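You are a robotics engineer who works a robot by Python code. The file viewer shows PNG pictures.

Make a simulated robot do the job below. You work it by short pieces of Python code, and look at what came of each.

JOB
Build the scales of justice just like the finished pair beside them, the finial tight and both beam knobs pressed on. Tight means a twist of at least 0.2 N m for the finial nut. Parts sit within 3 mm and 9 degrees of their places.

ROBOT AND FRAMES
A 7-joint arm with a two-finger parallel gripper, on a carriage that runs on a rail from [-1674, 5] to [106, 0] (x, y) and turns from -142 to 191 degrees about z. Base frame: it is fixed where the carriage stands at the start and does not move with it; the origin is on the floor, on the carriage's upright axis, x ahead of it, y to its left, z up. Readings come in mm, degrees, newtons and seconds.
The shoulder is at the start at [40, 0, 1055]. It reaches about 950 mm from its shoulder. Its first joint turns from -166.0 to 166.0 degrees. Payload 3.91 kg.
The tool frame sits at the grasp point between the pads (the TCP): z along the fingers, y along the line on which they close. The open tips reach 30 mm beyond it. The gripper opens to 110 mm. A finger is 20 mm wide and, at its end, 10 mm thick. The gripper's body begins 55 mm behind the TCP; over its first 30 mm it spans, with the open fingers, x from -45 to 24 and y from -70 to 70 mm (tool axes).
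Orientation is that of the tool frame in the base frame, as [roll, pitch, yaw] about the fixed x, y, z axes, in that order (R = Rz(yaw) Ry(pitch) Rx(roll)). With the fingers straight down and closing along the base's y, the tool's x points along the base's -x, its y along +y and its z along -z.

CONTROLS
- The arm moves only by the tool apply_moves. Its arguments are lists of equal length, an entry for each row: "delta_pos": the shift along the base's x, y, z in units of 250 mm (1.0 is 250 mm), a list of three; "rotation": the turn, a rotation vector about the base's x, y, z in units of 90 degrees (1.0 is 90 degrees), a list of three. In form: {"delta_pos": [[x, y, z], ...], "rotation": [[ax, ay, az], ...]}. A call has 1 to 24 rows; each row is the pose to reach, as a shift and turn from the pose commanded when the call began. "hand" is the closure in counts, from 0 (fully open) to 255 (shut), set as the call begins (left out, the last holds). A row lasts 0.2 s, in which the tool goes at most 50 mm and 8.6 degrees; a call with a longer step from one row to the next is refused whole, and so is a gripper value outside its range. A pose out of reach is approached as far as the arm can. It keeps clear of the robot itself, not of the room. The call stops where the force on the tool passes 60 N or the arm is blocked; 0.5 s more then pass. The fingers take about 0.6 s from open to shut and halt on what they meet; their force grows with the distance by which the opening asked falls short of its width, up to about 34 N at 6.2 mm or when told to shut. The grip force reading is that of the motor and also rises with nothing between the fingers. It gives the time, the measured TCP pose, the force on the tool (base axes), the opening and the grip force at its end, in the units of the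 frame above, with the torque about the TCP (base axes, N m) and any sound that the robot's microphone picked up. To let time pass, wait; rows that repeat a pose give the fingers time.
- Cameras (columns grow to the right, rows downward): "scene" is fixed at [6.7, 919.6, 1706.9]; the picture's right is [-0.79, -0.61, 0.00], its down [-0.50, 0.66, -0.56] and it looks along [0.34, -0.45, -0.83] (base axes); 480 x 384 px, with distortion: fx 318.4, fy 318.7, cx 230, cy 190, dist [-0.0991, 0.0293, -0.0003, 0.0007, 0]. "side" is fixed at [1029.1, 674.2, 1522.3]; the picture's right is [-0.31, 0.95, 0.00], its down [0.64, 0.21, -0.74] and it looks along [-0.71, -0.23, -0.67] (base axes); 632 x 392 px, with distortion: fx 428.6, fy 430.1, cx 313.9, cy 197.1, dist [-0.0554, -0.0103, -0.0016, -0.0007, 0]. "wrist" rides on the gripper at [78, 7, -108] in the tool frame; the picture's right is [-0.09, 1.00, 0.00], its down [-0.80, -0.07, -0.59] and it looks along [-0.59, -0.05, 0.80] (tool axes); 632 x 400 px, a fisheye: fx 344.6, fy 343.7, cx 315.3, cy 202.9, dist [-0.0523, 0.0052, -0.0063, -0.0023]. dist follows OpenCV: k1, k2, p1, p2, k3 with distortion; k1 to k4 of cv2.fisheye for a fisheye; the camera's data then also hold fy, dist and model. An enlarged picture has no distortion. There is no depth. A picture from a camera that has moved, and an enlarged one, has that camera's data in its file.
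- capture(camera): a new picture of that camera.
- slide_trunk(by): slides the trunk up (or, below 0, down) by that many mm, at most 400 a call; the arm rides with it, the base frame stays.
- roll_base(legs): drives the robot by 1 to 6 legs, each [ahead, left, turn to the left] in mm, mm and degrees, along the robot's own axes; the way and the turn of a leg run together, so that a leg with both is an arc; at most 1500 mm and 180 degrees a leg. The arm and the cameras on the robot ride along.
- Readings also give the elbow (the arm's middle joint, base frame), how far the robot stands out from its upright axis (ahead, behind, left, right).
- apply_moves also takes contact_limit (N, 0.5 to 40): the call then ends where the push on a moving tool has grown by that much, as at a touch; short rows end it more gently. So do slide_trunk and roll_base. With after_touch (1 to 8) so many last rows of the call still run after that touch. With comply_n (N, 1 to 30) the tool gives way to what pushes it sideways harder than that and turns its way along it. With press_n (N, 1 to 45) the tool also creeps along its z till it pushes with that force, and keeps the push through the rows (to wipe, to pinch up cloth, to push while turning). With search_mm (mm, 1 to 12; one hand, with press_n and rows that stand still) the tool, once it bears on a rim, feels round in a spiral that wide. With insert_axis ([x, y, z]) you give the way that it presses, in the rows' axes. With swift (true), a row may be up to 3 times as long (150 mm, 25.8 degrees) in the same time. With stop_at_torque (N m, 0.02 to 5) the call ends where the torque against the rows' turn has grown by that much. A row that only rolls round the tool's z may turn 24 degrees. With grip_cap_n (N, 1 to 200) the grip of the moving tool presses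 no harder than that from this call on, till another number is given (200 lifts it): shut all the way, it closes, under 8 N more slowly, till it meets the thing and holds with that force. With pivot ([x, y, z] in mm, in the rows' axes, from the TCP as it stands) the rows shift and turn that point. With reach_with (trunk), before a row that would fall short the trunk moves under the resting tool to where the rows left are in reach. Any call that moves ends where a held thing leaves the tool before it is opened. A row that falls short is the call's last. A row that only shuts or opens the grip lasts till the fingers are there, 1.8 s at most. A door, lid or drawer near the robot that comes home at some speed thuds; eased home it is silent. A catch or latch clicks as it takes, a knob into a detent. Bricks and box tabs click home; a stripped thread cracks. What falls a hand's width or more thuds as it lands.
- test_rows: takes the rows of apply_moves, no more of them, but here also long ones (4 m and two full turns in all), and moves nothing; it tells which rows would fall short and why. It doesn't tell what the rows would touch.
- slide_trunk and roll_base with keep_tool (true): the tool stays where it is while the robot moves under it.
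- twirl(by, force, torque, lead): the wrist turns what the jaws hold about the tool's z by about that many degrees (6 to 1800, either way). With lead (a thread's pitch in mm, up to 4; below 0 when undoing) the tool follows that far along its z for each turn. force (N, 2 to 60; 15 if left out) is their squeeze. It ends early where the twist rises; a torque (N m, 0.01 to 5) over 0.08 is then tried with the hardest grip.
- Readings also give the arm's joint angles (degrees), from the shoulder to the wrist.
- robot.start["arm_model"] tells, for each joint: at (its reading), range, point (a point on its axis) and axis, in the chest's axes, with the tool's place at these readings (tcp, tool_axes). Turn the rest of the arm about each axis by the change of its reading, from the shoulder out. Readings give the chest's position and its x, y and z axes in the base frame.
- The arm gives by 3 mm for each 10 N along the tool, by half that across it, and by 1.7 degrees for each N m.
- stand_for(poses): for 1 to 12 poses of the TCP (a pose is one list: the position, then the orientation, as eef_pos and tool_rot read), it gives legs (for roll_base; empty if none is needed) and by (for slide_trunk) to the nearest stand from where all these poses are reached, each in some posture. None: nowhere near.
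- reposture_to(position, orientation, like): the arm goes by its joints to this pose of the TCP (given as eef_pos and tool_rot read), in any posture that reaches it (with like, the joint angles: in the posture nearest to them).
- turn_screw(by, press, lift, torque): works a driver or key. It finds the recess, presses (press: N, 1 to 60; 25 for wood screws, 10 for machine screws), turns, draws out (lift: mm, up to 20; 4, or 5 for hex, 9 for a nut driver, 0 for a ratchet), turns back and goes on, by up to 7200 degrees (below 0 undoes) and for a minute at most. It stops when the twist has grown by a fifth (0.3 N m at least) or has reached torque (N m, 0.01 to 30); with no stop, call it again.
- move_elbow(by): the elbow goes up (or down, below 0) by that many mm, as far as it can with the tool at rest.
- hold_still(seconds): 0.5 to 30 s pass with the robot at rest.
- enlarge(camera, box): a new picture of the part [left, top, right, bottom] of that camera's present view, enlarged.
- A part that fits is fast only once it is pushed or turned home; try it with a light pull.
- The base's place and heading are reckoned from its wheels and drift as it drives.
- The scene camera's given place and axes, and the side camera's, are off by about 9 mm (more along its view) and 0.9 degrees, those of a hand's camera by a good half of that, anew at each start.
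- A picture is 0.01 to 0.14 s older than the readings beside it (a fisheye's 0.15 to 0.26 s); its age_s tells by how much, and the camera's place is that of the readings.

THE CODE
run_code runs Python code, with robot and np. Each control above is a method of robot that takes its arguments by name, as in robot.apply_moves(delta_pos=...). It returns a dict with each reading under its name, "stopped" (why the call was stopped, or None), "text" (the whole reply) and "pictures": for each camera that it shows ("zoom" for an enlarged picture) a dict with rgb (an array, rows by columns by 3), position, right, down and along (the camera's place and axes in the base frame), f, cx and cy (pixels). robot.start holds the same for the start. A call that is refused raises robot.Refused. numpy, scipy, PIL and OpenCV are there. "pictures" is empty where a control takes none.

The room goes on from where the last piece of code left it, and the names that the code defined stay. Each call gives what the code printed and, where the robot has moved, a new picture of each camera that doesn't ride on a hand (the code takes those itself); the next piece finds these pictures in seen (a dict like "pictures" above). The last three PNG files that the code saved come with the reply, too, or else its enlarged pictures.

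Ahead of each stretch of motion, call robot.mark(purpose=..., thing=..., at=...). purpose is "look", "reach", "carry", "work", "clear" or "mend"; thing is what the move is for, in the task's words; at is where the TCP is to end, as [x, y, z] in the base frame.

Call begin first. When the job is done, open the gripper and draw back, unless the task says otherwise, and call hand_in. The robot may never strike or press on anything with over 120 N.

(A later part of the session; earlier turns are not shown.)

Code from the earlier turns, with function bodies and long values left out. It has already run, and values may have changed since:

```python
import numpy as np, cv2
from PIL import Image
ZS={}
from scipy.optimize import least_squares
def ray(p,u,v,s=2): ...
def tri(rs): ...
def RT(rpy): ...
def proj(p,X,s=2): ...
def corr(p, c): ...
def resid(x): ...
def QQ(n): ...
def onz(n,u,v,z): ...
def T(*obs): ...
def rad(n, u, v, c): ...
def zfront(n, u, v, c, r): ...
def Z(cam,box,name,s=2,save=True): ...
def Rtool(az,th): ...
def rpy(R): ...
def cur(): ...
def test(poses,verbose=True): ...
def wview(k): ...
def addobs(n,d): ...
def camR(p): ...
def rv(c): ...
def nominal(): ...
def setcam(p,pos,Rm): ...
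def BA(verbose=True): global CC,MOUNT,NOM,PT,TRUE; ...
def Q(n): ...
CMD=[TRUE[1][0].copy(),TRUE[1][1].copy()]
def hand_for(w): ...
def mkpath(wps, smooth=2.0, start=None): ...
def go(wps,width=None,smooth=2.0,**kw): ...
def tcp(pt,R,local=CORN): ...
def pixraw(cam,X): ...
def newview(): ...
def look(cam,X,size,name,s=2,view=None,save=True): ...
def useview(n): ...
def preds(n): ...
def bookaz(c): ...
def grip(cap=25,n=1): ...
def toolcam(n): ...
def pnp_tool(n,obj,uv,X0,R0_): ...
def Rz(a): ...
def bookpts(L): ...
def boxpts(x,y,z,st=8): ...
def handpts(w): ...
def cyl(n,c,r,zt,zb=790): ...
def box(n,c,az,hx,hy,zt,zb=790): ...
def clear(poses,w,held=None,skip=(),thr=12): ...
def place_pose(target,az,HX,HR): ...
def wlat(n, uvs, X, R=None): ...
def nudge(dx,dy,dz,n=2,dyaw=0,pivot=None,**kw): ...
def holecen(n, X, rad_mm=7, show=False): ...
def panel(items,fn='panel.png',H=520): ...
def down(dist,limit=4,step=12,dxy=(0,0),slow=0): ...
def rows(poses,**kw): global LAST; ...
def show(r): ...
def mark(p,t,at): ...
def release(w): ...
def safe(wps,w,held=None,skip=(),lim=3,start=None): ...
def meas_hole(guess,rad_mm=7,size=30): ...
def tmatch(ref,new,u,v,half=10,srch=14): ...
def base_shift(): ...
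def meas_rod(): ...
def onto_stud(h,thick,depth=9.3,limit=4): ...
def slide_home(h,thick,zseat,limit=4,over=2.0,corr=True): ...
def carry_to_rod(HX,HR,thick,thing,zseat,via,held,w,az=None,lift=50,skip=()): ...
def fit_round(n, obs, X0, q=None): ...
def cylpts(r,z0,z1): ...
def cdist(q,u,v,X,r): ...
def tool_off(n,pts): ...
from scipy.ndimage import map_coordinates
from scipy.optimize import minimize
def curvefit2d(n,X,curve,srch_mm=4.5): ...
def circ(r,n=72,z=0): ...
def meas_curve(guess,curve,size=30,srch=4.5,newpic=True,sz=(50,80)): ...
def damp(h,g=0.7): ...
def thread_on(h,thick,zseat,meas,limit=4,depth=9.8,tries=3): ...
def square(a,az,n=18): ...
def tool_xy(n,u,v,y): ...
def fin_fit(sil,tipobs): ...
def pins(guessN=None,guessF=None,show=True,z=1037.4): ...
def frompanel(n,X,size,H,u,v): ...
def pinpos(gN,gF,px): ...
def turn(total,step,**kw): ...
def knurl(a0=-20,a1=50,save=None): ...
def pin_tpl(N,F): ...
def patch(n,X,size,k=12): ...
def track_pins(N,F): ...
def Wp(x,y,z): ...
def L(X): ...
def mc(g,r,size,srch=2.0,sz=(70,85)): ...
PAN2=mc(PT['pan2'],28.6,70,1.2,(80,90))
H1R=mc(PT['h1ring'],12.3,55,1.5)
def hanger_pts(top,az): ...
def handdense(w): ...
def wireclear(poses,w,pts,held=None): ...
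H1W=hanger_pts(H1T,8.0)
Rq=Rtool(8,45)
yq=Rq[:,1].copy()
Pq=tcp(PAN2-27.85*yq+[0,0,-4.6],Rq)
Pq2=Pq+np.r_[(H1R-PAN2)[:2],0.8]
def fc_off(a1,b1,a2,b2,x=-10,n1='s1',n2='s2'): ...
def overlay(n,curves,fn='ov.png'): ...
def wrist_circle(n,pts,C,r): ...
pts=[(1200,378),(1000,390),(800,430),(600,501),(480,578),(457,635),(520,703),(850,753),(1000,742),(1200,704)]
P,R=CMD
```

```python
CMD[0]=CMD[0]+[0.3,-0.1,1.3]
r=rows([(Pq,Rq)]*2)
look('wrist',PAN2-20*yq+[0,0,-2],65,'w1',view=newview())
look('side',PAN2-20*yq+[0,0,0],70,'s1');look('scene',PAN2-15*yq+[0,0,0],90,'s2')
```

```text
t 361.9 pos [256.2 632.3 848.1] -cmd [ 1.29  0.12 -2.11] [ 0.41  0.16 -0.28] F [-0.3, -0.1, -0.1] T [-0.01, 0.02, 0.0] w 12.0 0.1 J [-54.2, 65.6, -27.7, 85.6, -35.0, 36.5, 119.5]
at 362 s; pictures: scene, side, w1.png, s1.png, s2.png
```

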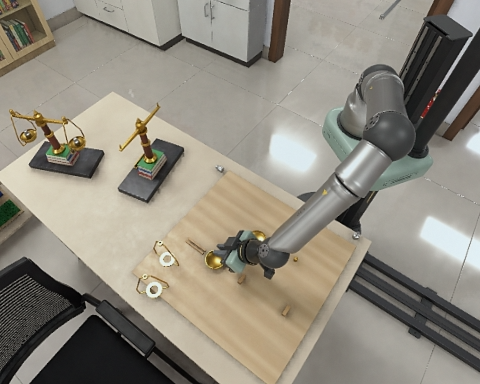

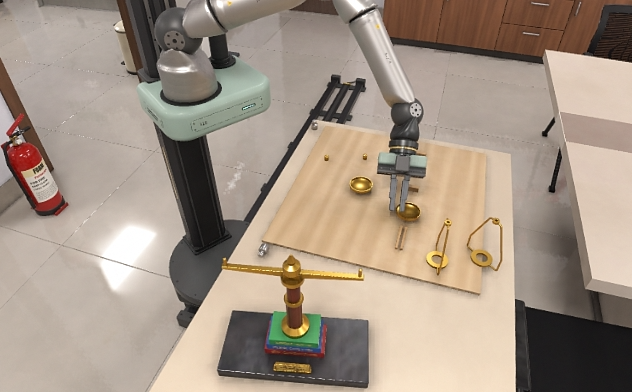

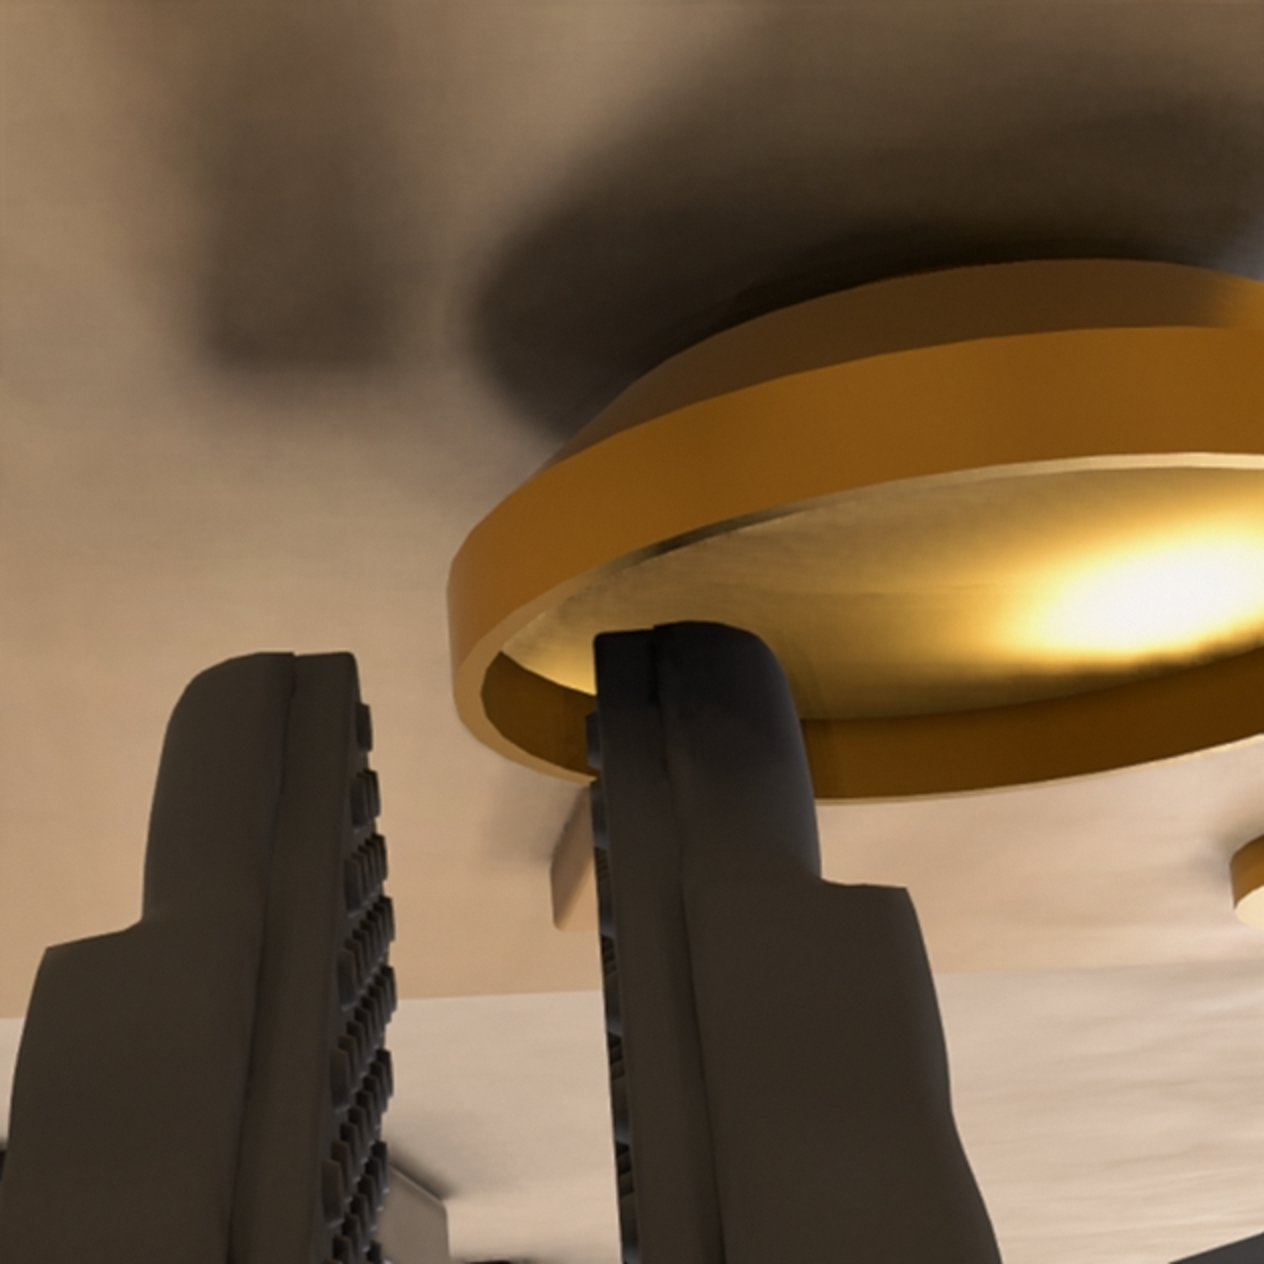

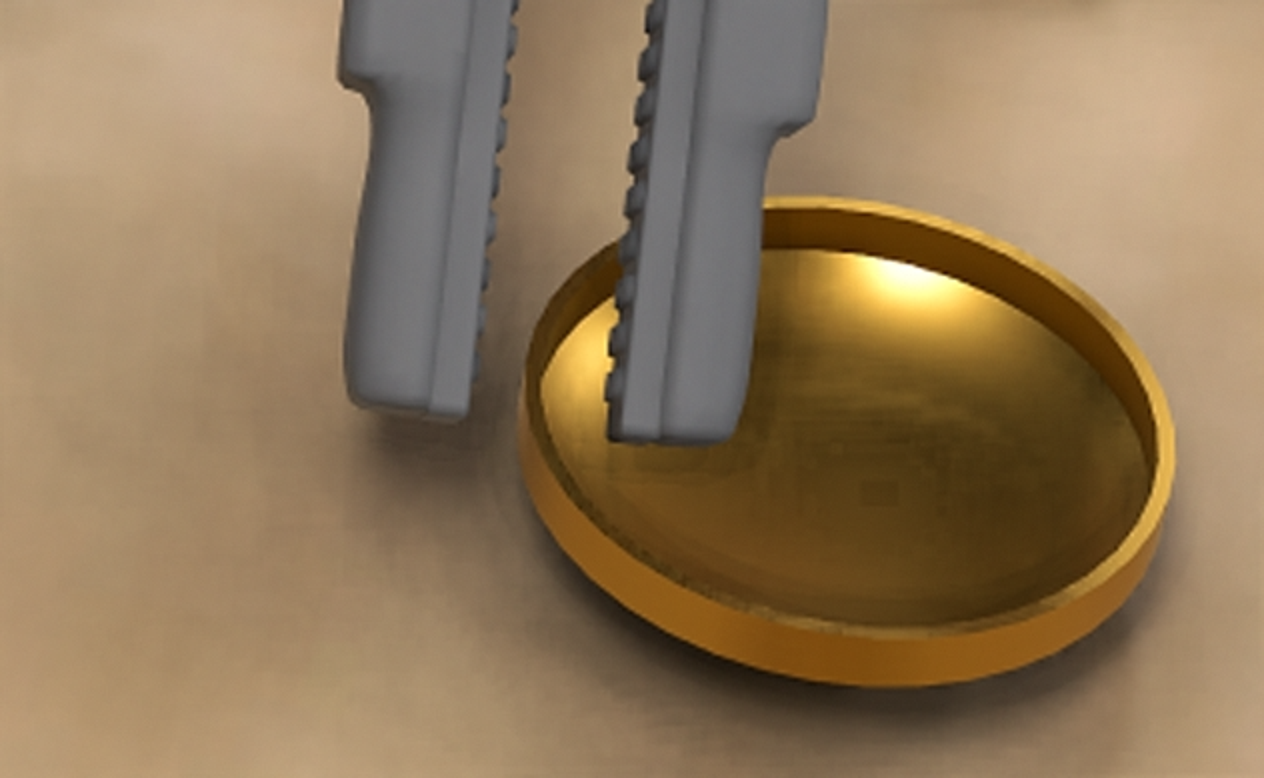

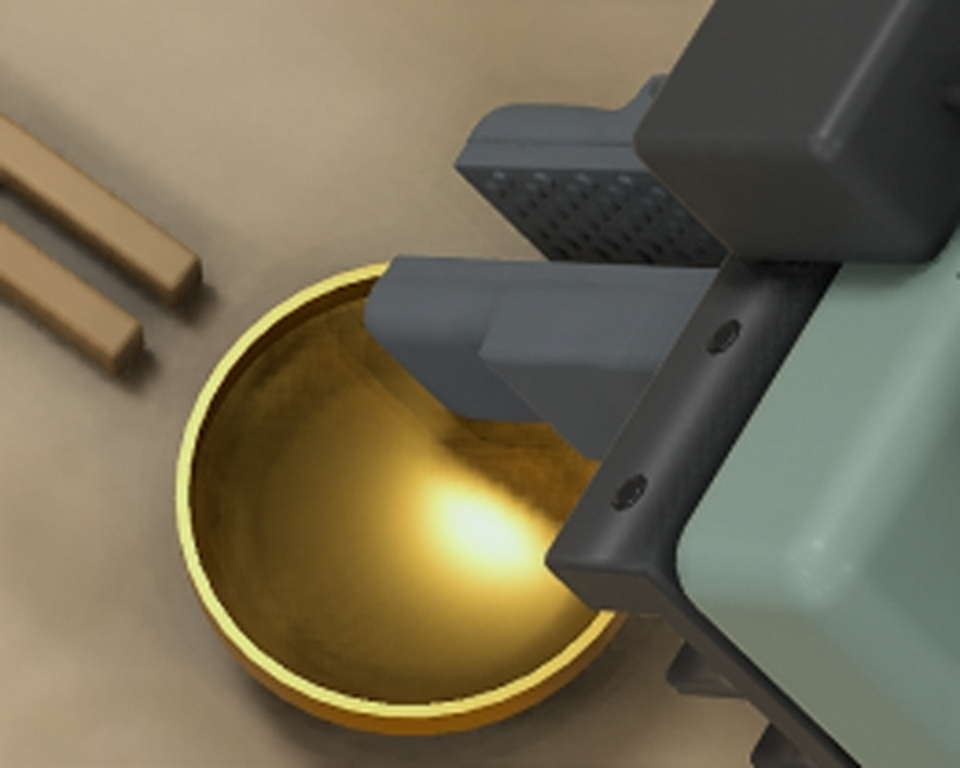

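```python
r=grip(22,4)
look('wrist',PAN2-5*yq+[0,0,-4],85,'w1',view=newview())
ims=[];PH=mc(PAN2,28.6,75,1.5,(80,90))
look('side',PAN2,70,'s1')
```

```text
t 363.3 pos [256.5 632.1 848.4] -cmd [ 1.59 -0.08 -1.81] [ 0.64 -0.02 -0.46] F [0.6, 0.7, 2.8] T [0.09, -0.05, 0.0] w 3.8 20.5 J [-54.3, 65.7, -27.9, 85.7, -35.0, 36.3, 119.9] 
   >> ['mean force: [0.73, -0.02, 1.28]']
[265.   660.53 826.64] [0.1, 0.1]
at 363 s; pictures: scene, side, w1.png, panel.png, s1.png
```

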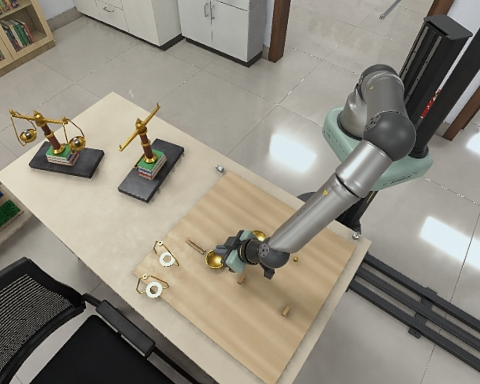

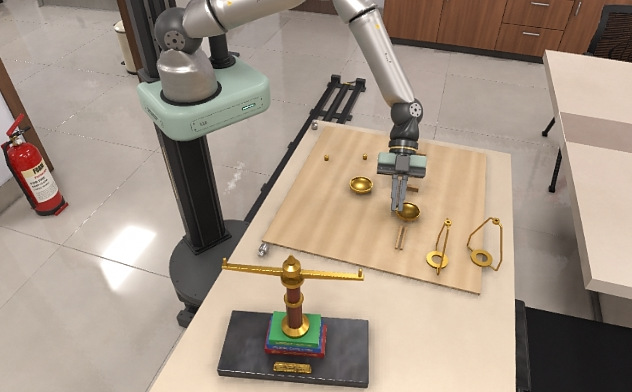

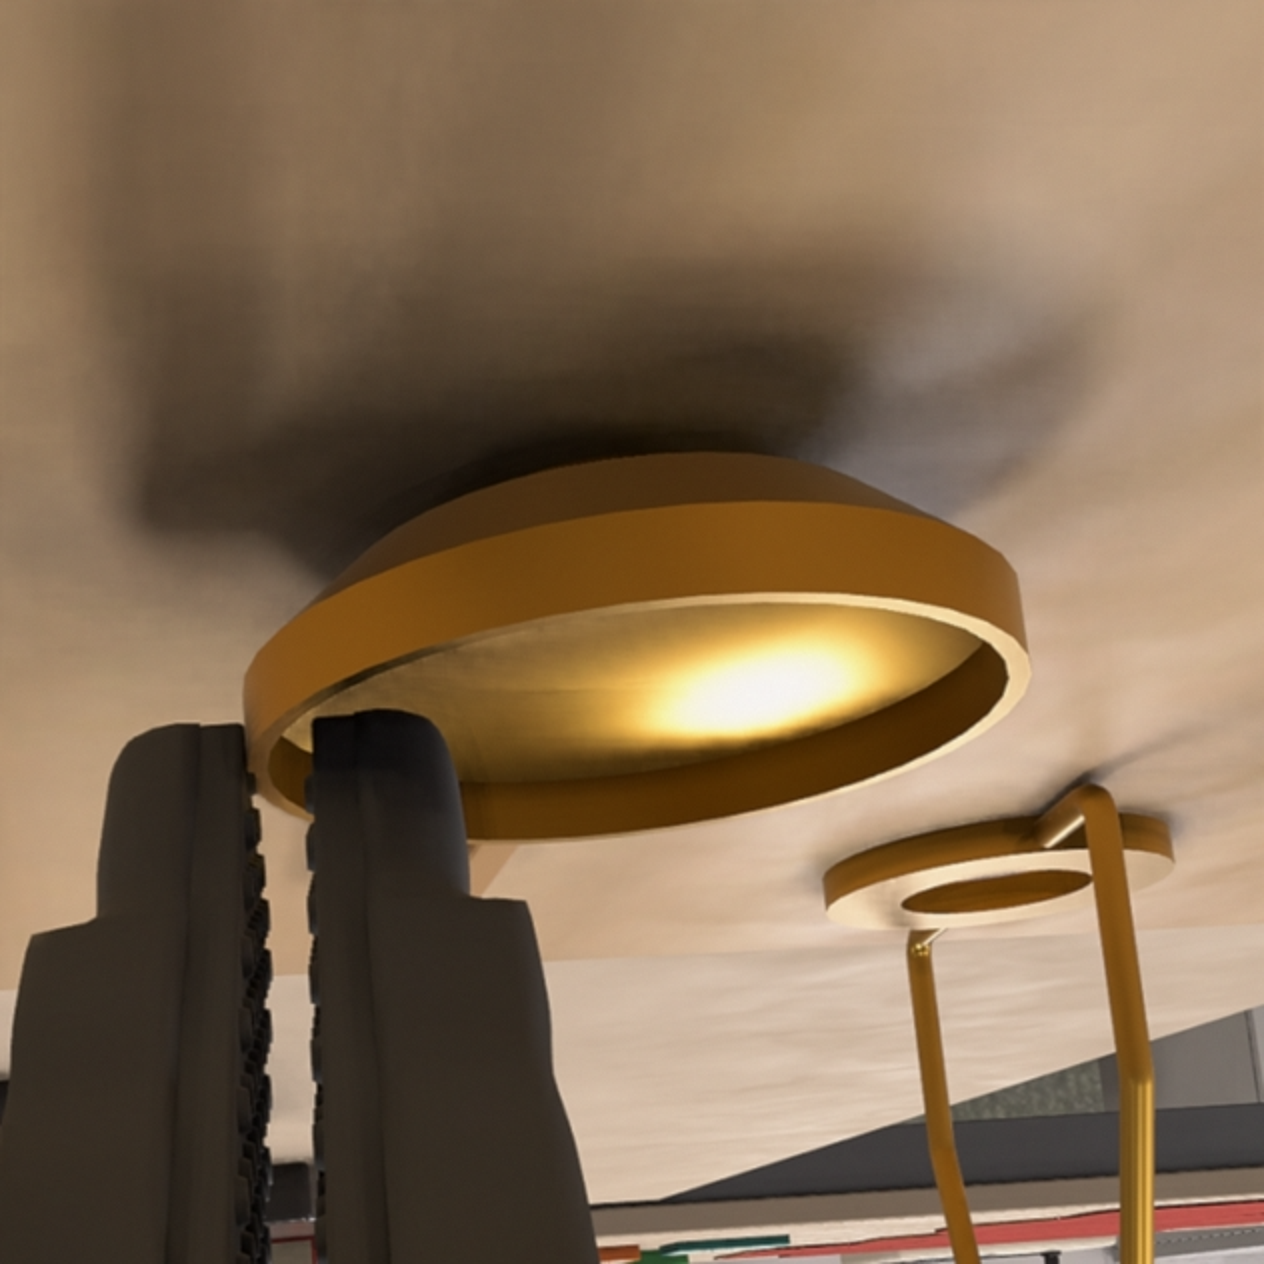

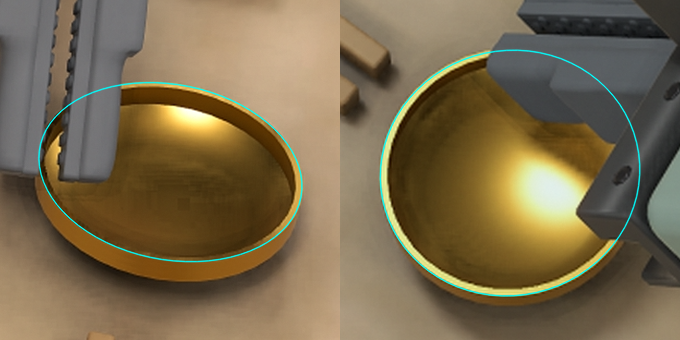

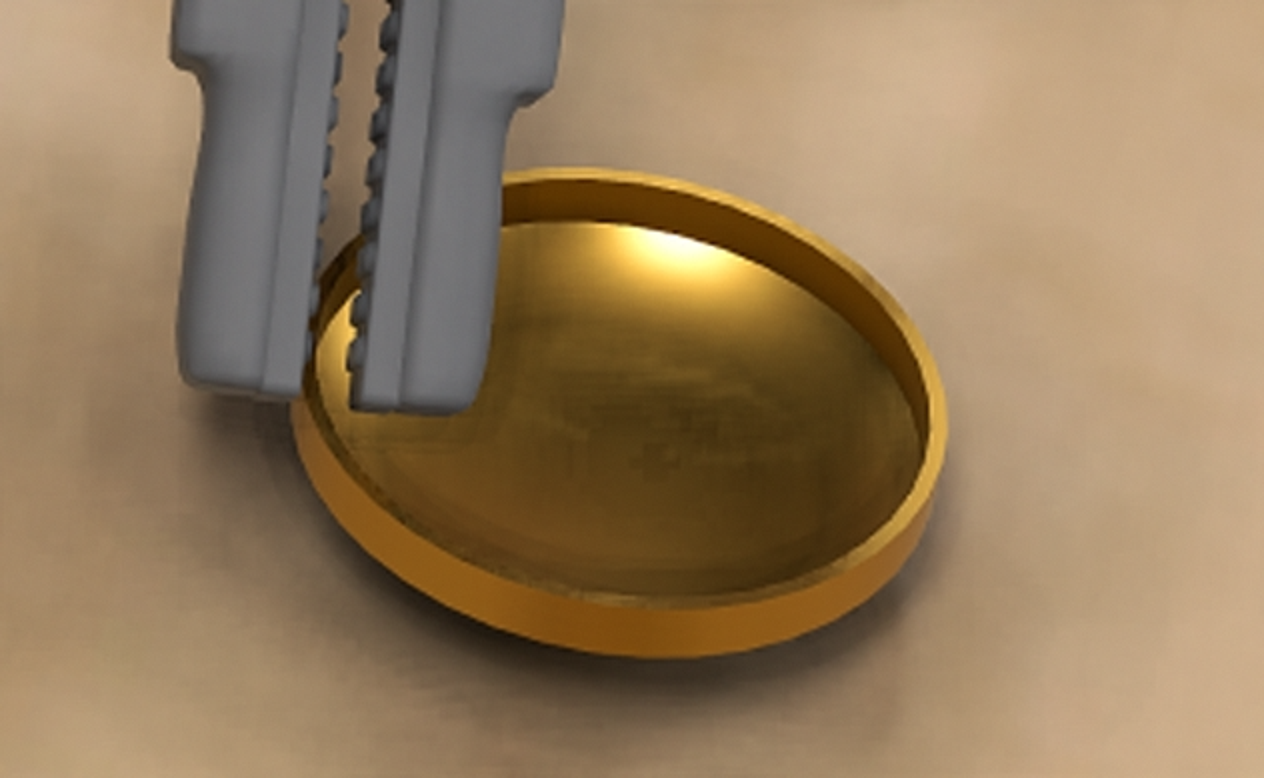

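```python
mark('carry','pan',Pq2)
r=nudge(0,0,5.5,n=4)
look('wrist',PAN2-5*yq+[0,0,1],85,'w1',view=newview())
look('side',PAN2+[0,0,4],70,'s1');look('scene',PAN2+[0,0,4],90,'s2')
```

```text
t 364.8 pos [256.8 631.1 853.6] -cmd [ 1.89 -1.08 -1.81] [ 0.64 -0.02 -0.36] F [0.4, 0.3, 0.5] T [-0.01, 0.03, -0.01] w 0.1 26.6 J [-54.4, 65.1, -27.9, 86.1, -35.0, 36.4, 119.6] STOP stopped in row 4: the held thing left the tool; the commanded pose is now the measured one
at 365 s; pictures: scene, side, w1.png, s1.png, s2.png
```

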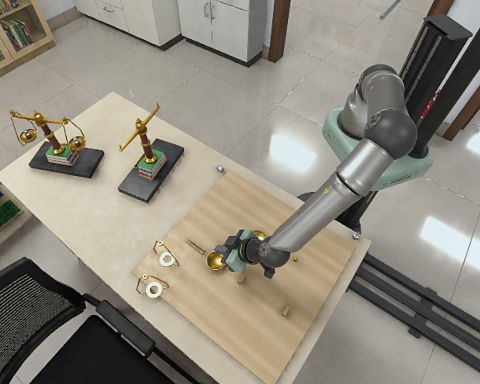

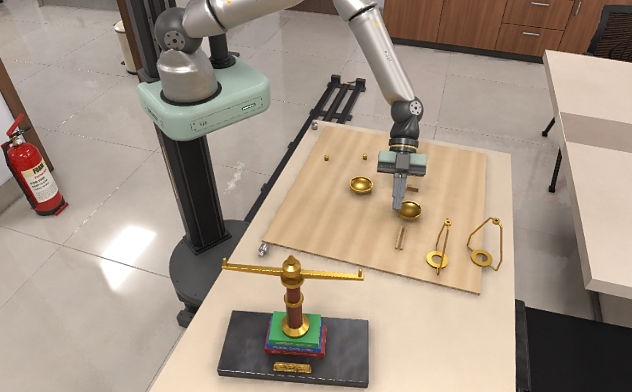

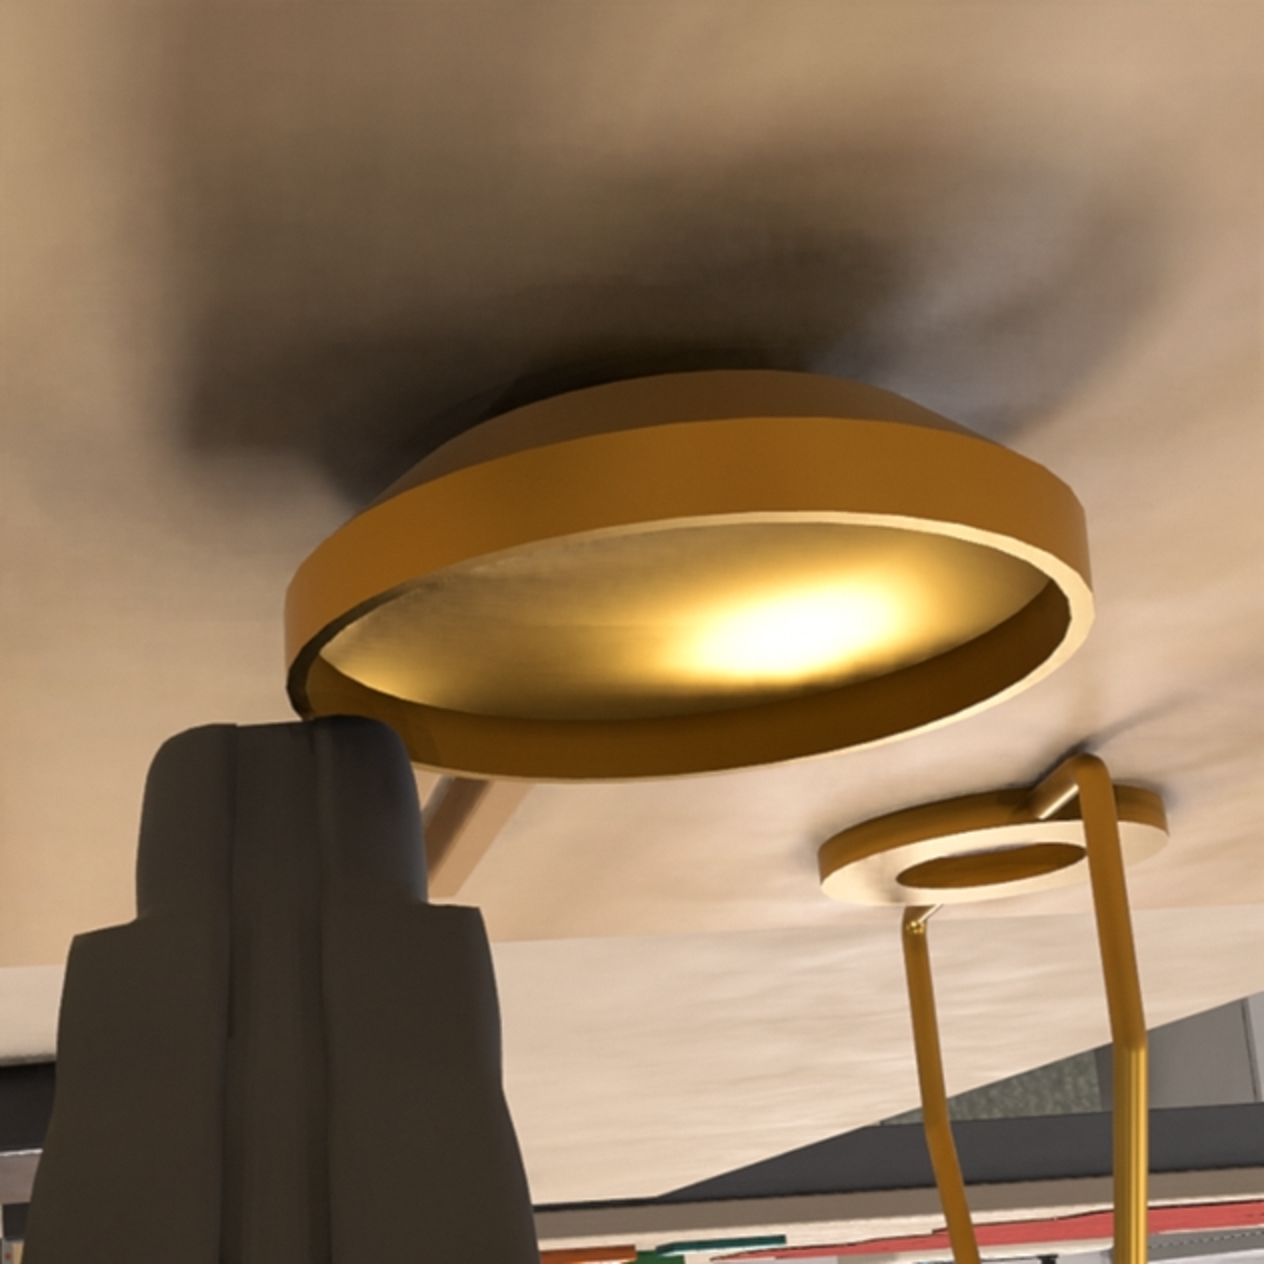

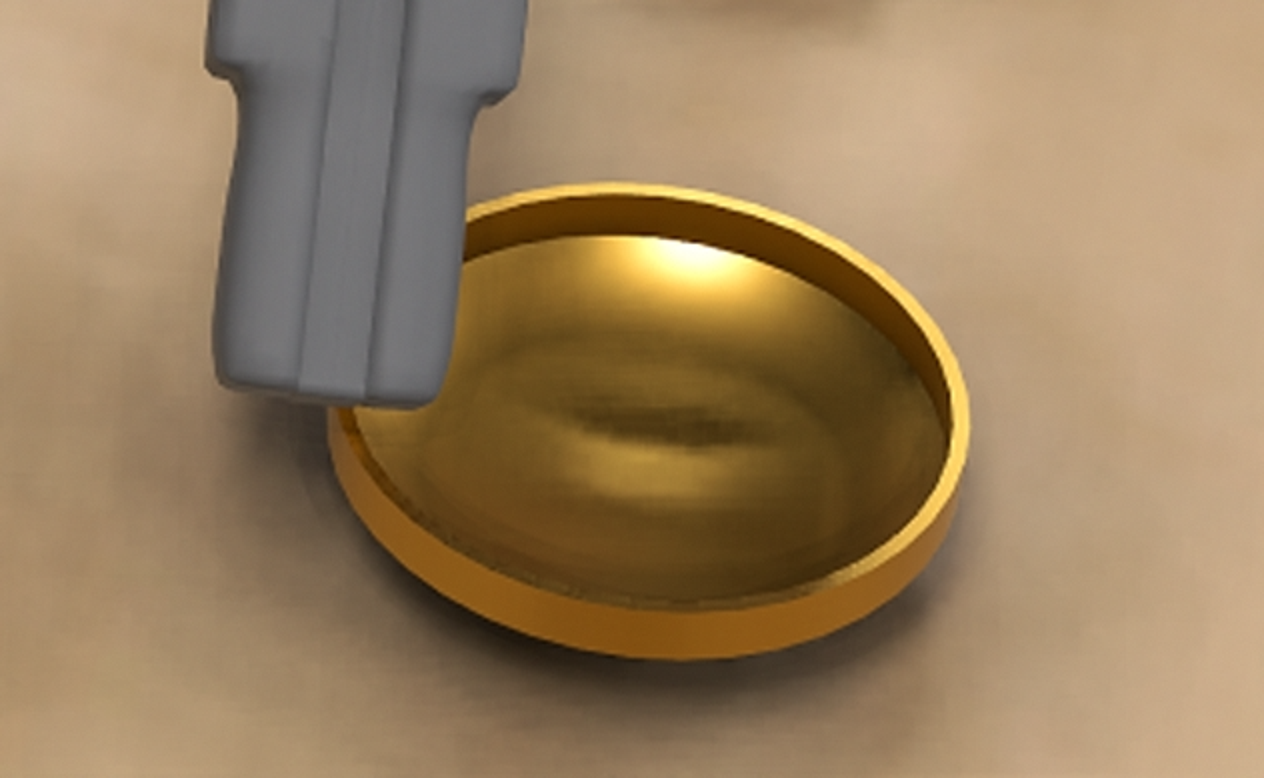

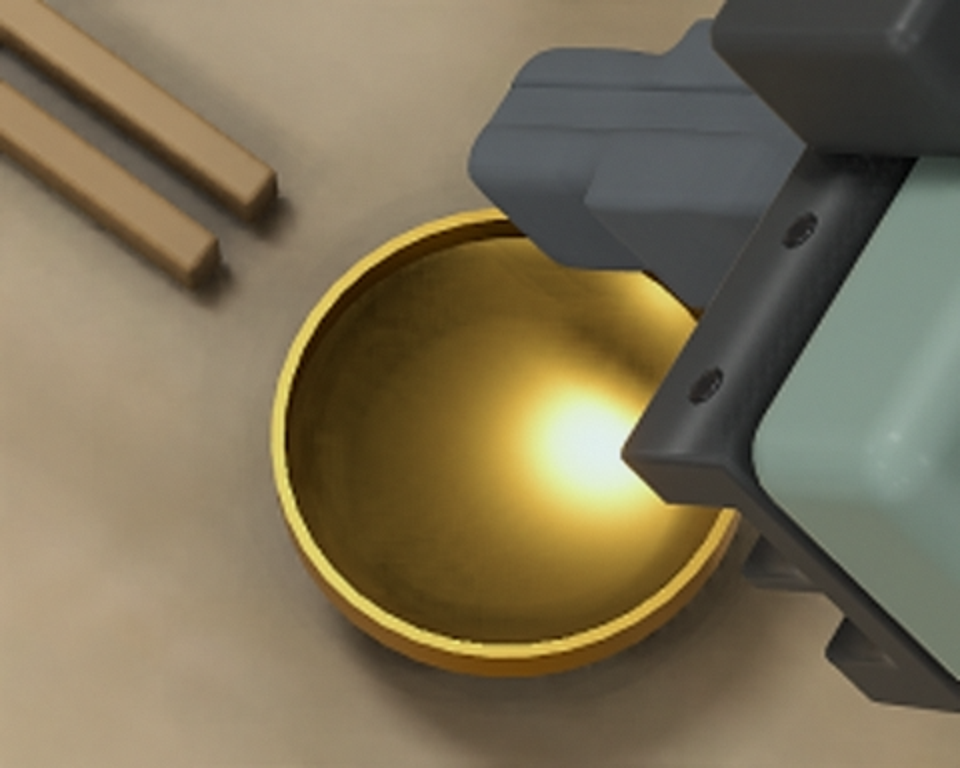

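```python
ims=[];PAN2=mc([262.5,663.5,826.5],28.6,75,2.5,(80,90))
cyl('pan2',PAN2,29,827)
FRONT=np.array([-10.,0,30]);tp=30;dsh=2.0
def panpose(c,az,dz=-3.3):
    R=Rtool(az,tp);f=np.array([np.cos(np.radians(az)),np.sin(np.radians(az)),0]);return tcp(np.array(c)-dsh*f+[0,0,dz],R,FRONT),R
Pq,Rq=panpose(PAN2,50);Pq2,Rq2=panpose(np.r_[H1R[:2],827.3],98)
f98=np.array([np.cos(np.radians(98)),np.sin(np.radians(98)),0])
wpsA=[(CMD[0]+[0,0,14],None,14),(Pq+[0,0,20],Rq,25,8.4)]
print(safe(wpsA,70,skip=()));clear([(Pq,Rq)],70,skip=('pan2',),thr=20)
heldq=(np.vstack([cylpts(28.7,-5.7,0),cylpts(11.5,-17.2,-12),cylpts(21,-11,-8)])+PAN2-Pq)@Rq
wpsB=[(Pq+[0,0,14],None,10),(Pq2-f98*70+[0,0,13],Rq2,30),(Pq2-f98*2+[0,0,8],None,18)]
print(safe(wpsB,57,heldq,skip=('pan2','h1'),start=(Pq,Rq)))
wireclear(mkpath(wpsB,start=(Pq,Rq))+[(Pq2,Rq2)],57,H1W);wireclear([(Pq2,Rq2)],63,H1W);wireclear([(Pq2,Rq2)],57,H1W[H1W[:,2]>860])
test([(w[0],w[1] if w[1] is not None else CMD[1]) for w in wpsA]+[(Pq,Rq),(Pq2-f98*70,Rq2),(Pq2,Rq2)])
```

```text
[261.96 662.6  822.32] [0.6, 0.6]
clearance {'pan2': (3.3, 0, [10.0, 35.0, 30.0])} of 9
True
clearance {} of 1
clearance {'holder': (5.7, 4, [5.0, -2.0, 37.0])} of 14
True
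wire clearance (np.float64(2.6), 13, [-10.0, 38.0, 30.0], [343.0, 738.0, 832.0])
wire clearance (np.float64(0.4), 0, [-10.0, -42.0, 30.0], [423.0, 749.0, 823.0])
wire clearance (np.float64(10.2), 0, [-45.0, 0.0, -58.0], [384.0, 739.0, 923.0])
every row is in reach
at 365 s; pictures: scene, side, panel.png
```

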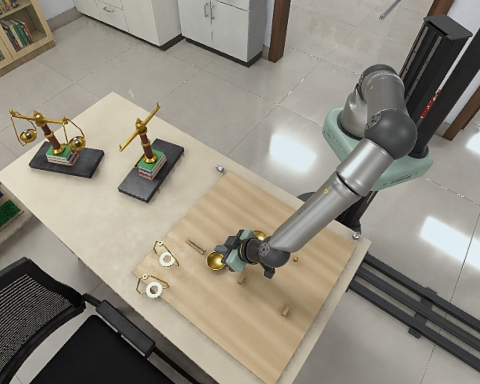

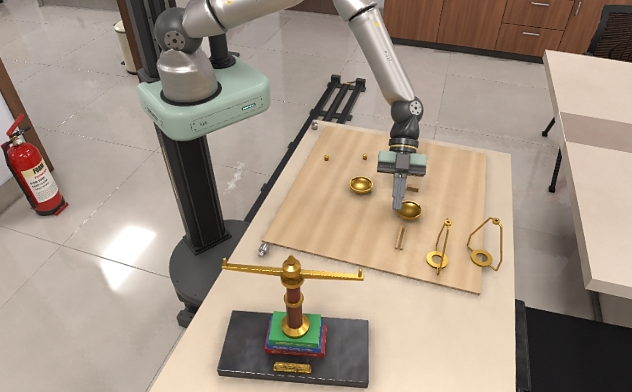

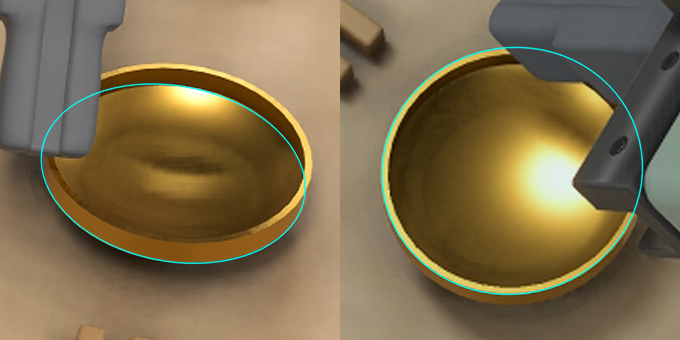

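```python
def fit3d(guess,curves,names,free=(0,1),srch=2.0,size=70):
    # joint edge fit of 3-D curves in several pictures
    D=[]
    for n in names:
        q=Q(n);im=np.log(ZS[n]['rgb'].astype(np.float32)+12);sc=q['f']/((guess-q['position'])@q['along'])
        im=cv2.GaussianBlur(im,(0,0),max(0.7,0.09*sc));D.append((q,cv2.Sobel(im,cv2.CV_32F,1,0),cv2.Sobel(im,cv2.CV_32F,0,1)))
    def sc_(X):
        s=0
        for q,gx,gy in D:
            for c in curves:
                P=proj(q,X+c,1);t=np.roll(P,-1,0)-np.roll(P,1,0);nn=np.c_[t[:,1],-t[:,0]];nn/=np.linalg.norm(nn,axis=1)[:,None];p=P[:,::-1].T
                g=sum(map_coordinates(gx[...,k],p,order=1,mode='nearest')*nn[:,0]+map_coordinates(gy[...,k],p,order=1,mode='nearest')*nn[:,1] for k in range(2));s+=np.sqrt(np.abs(g)+1e-4).mean()
        return s
    def X_(d): X=np.array(guess,float);X[list(free)]+=d;return X
    import itertools
    g=np.arange(-srch,srch+.01,0.3 if len(free)<3 else 0.4);b=max(itertools.product(g,repeat=len(free)),key=lambda d:sc_(X_(np.array(d))))
    s=minimize(lambda d:-sc_(X_(d)),b,method='Nelder-Mead',options=dict(xatol=.01,fatol=1e-6,initial_simplex=np.array(b)+np.vstack([np.zeros(len(free)),0.15*np.eye(len(free))])))
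    X=X_(s.x);panel([(n,X,size,[proj(Q(n),X+c,1) for c in curves]) for n in names],H=400);return X
PANC=[circ(28.6),circ(27.1)]
PAN2=fit3d(np.array([262.5,663.5,826.5]),PANC,['hs','hc'],srch=3);print(PAN2)
cyl('pan2',PAN2,29,827)
Pq,Rq=panpose(PAN2,50)
mark('mend','pan',Pq)
rows([(CMD[0]+[0,0,8],CMD[1])])
r=go([(Pq+[0,0,22],Rq,25,8.4)],width=70,smooth=1.0)
look('wrist',PAN2+[0,0,3],110,'w1',view=newview())
look('side',PAN2+[0,0,12],110,'s1');look('scene',PAN2+[0,0,12],130,'s2')
```

```text
[260.63 663.09 826.5 ]
t 365.4 pos [256.2 631.4 861.2] -cmd [ 1.29 -0.78 -2.21] [ 0.7   0.09 -0.29] F [0.0, 0.2, 0.2] T [-0.02, 0.03, 0.02] w 0.1 27.0 J [-54.5, 64.1, -28.0, 86.5, -35.0, 36.7, 119.1] 
t 367.3 pos [245.9 643.1 864.5] -cmd [ 1.77 -0.34 -1.68] [ 0.36  0.27 -0.35] F [0.0, 1.1, 0.6] T [0.06, -0.01, 0.02] w 70.1 0.0 J [-39.3, 52.6, -14.2, 98.5, -50.2, 8.9, 87.6]
at 367 s; pictures: scene, side, w1.png, s1.png, s2.png
```

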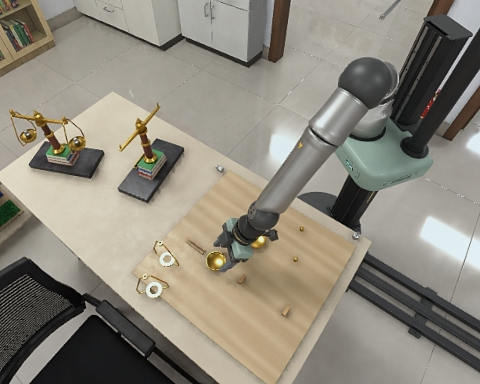

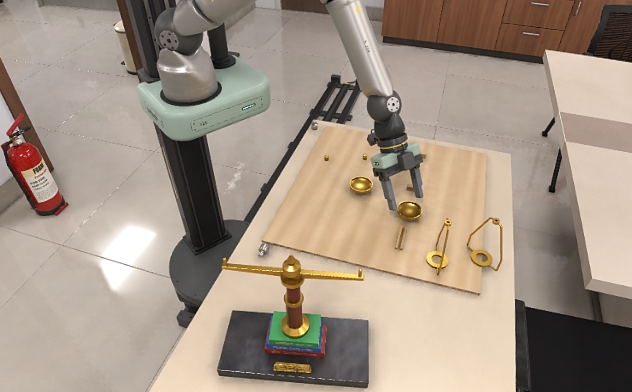

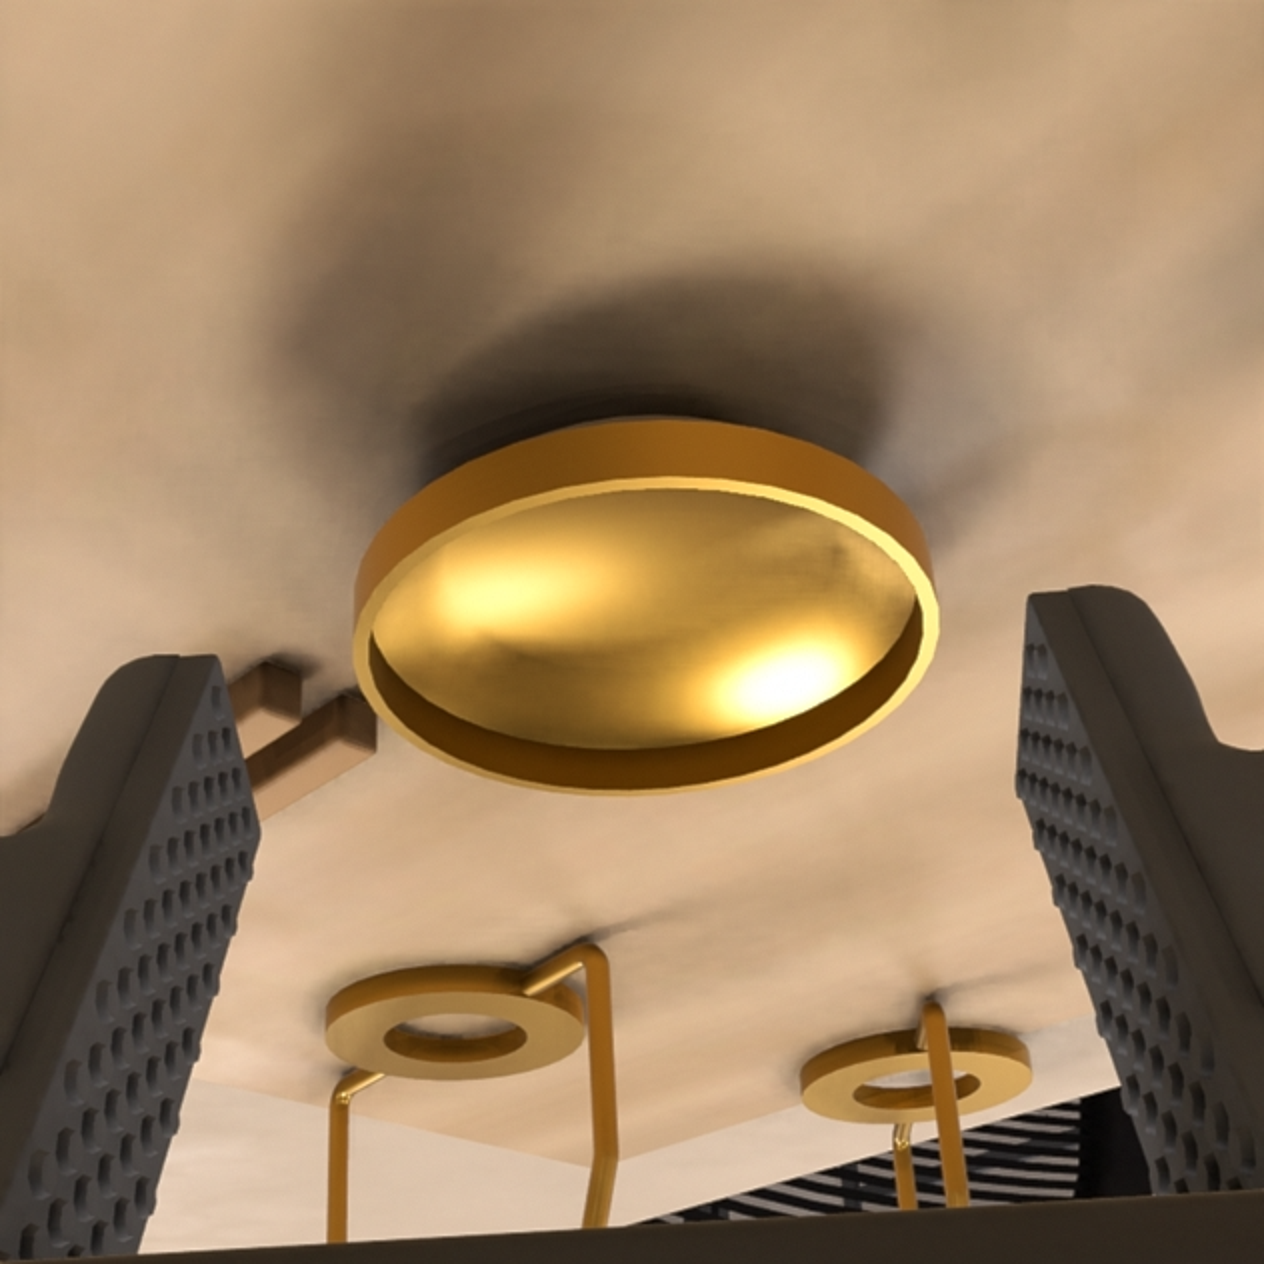

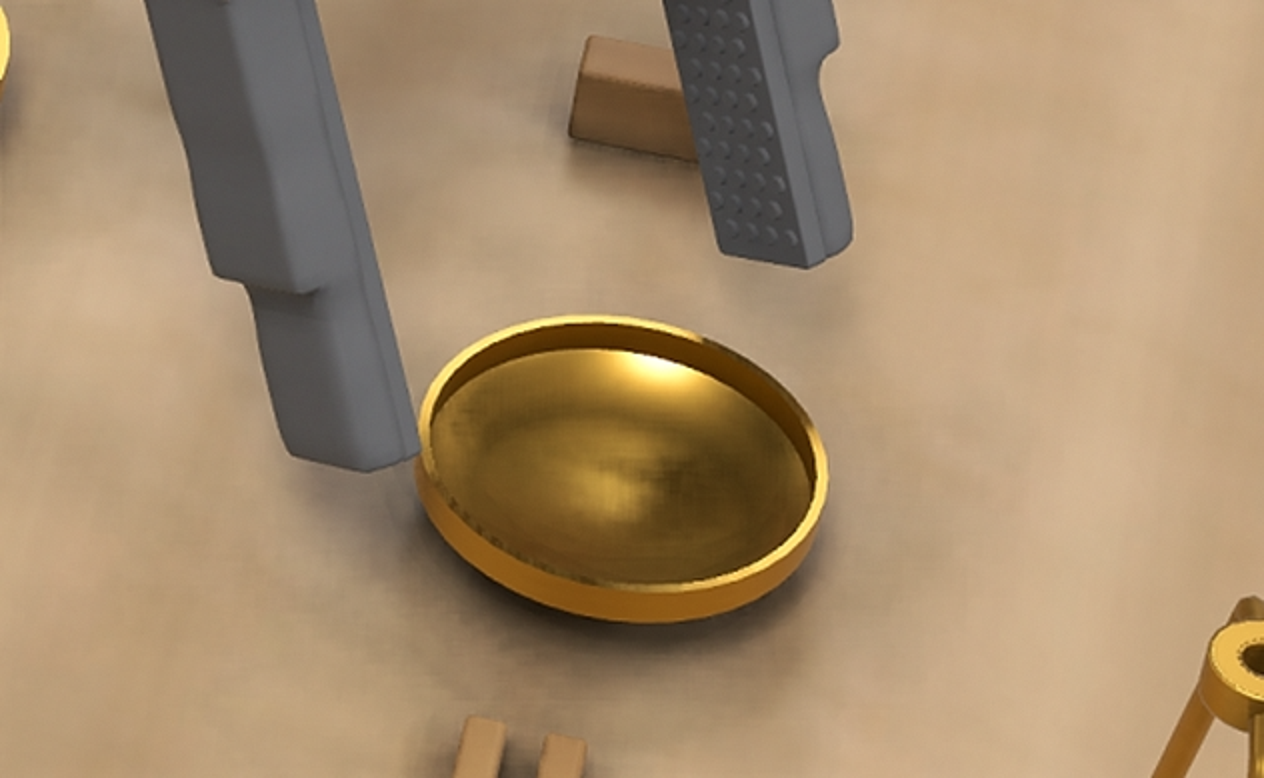

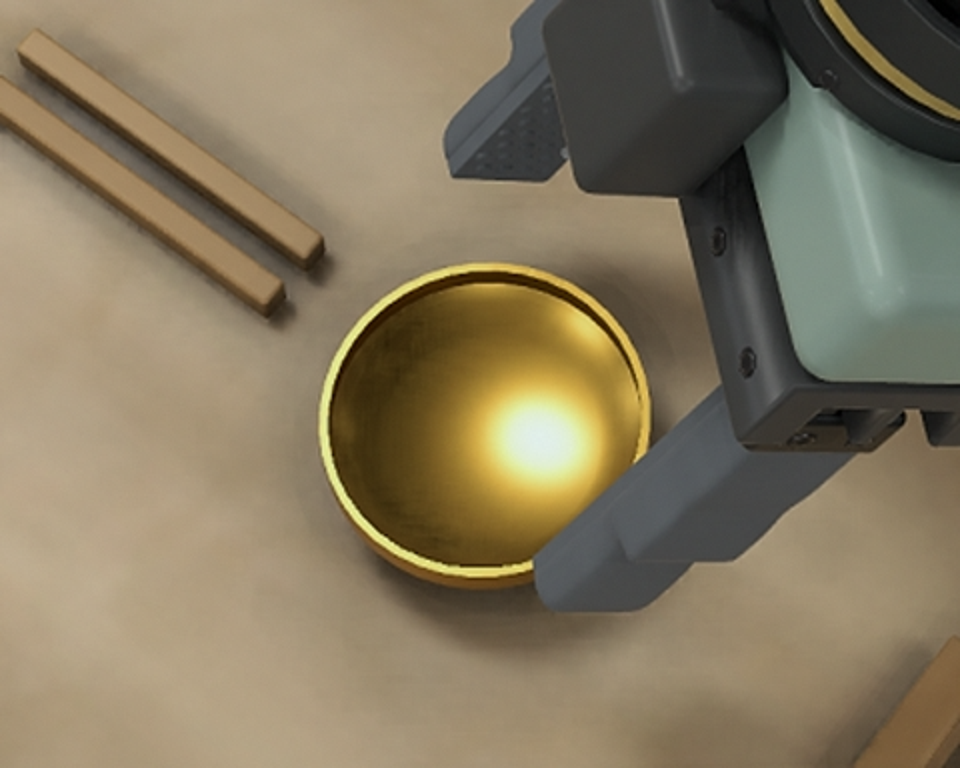

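```python
PAN2=fit3d(PAN2,PANC,['s1','s2'],srch=1.2);print(PAN2)
o=fc_off((420,452),(453,178),(806,268),(535,560))
pts=[(660,476),(500,502),(400,567),(352,665),(420,752),(620,797),(850,742),(939,620),(860,514)]
ow=wrist_circle('w1',pts,PAN2,28.7)
```

```text
[260.27 663.93 826.5 ]
gap 71.5 [0.0, 0.0] [0.1, 0.1] true-CMD [ 0.84 -0.94 -1.62] tool [ 0.97 -1.25  1.32]
wrist true-CMD [ 1.15 -0.11 -1.17] [-0.02  0.17 -0.47  0.1   0.2  -0.11 -0.12 -0.07  0.25]
at 367 s; pictures: panel.png
```

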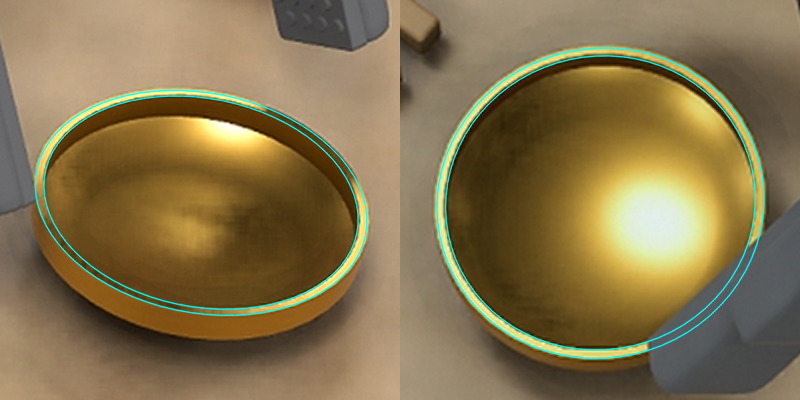

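```python
BIAS=np.array([-0.5,0,0.3])
CMD[0]=CMD[0]+o+CMD[1]@BIAS
Pq,Rq=panpose(PAN2,50)
ps=mkpath([(Pq,Rq,9)],1.0)
r=rows(ps+ps[-1:],hand=hand_for(66))
look('wrist',PAN2+[0,0,-3],100,'w1',view=newview())
look('side',PAN2+[0,0,0],90,'s1');look('scene',PAN2+[0,0,0],110,'s2')
```

```text
t 368.5 pos [243.5 644.9 843.1] -cmd [-0.28  0.62 -1.08] [ 0.34  0.4  -0.4 ] F [1.0, 0.0, -0.3] T [-0.01, 0.02, -0.04] w 65.9 0.1 J [-41.0, 55.5, -16.3, 97.3, -49.7, 7.0, 89.0]
at 369 s; pictures: scene, side, w1.png, s1.png, s2.png
```

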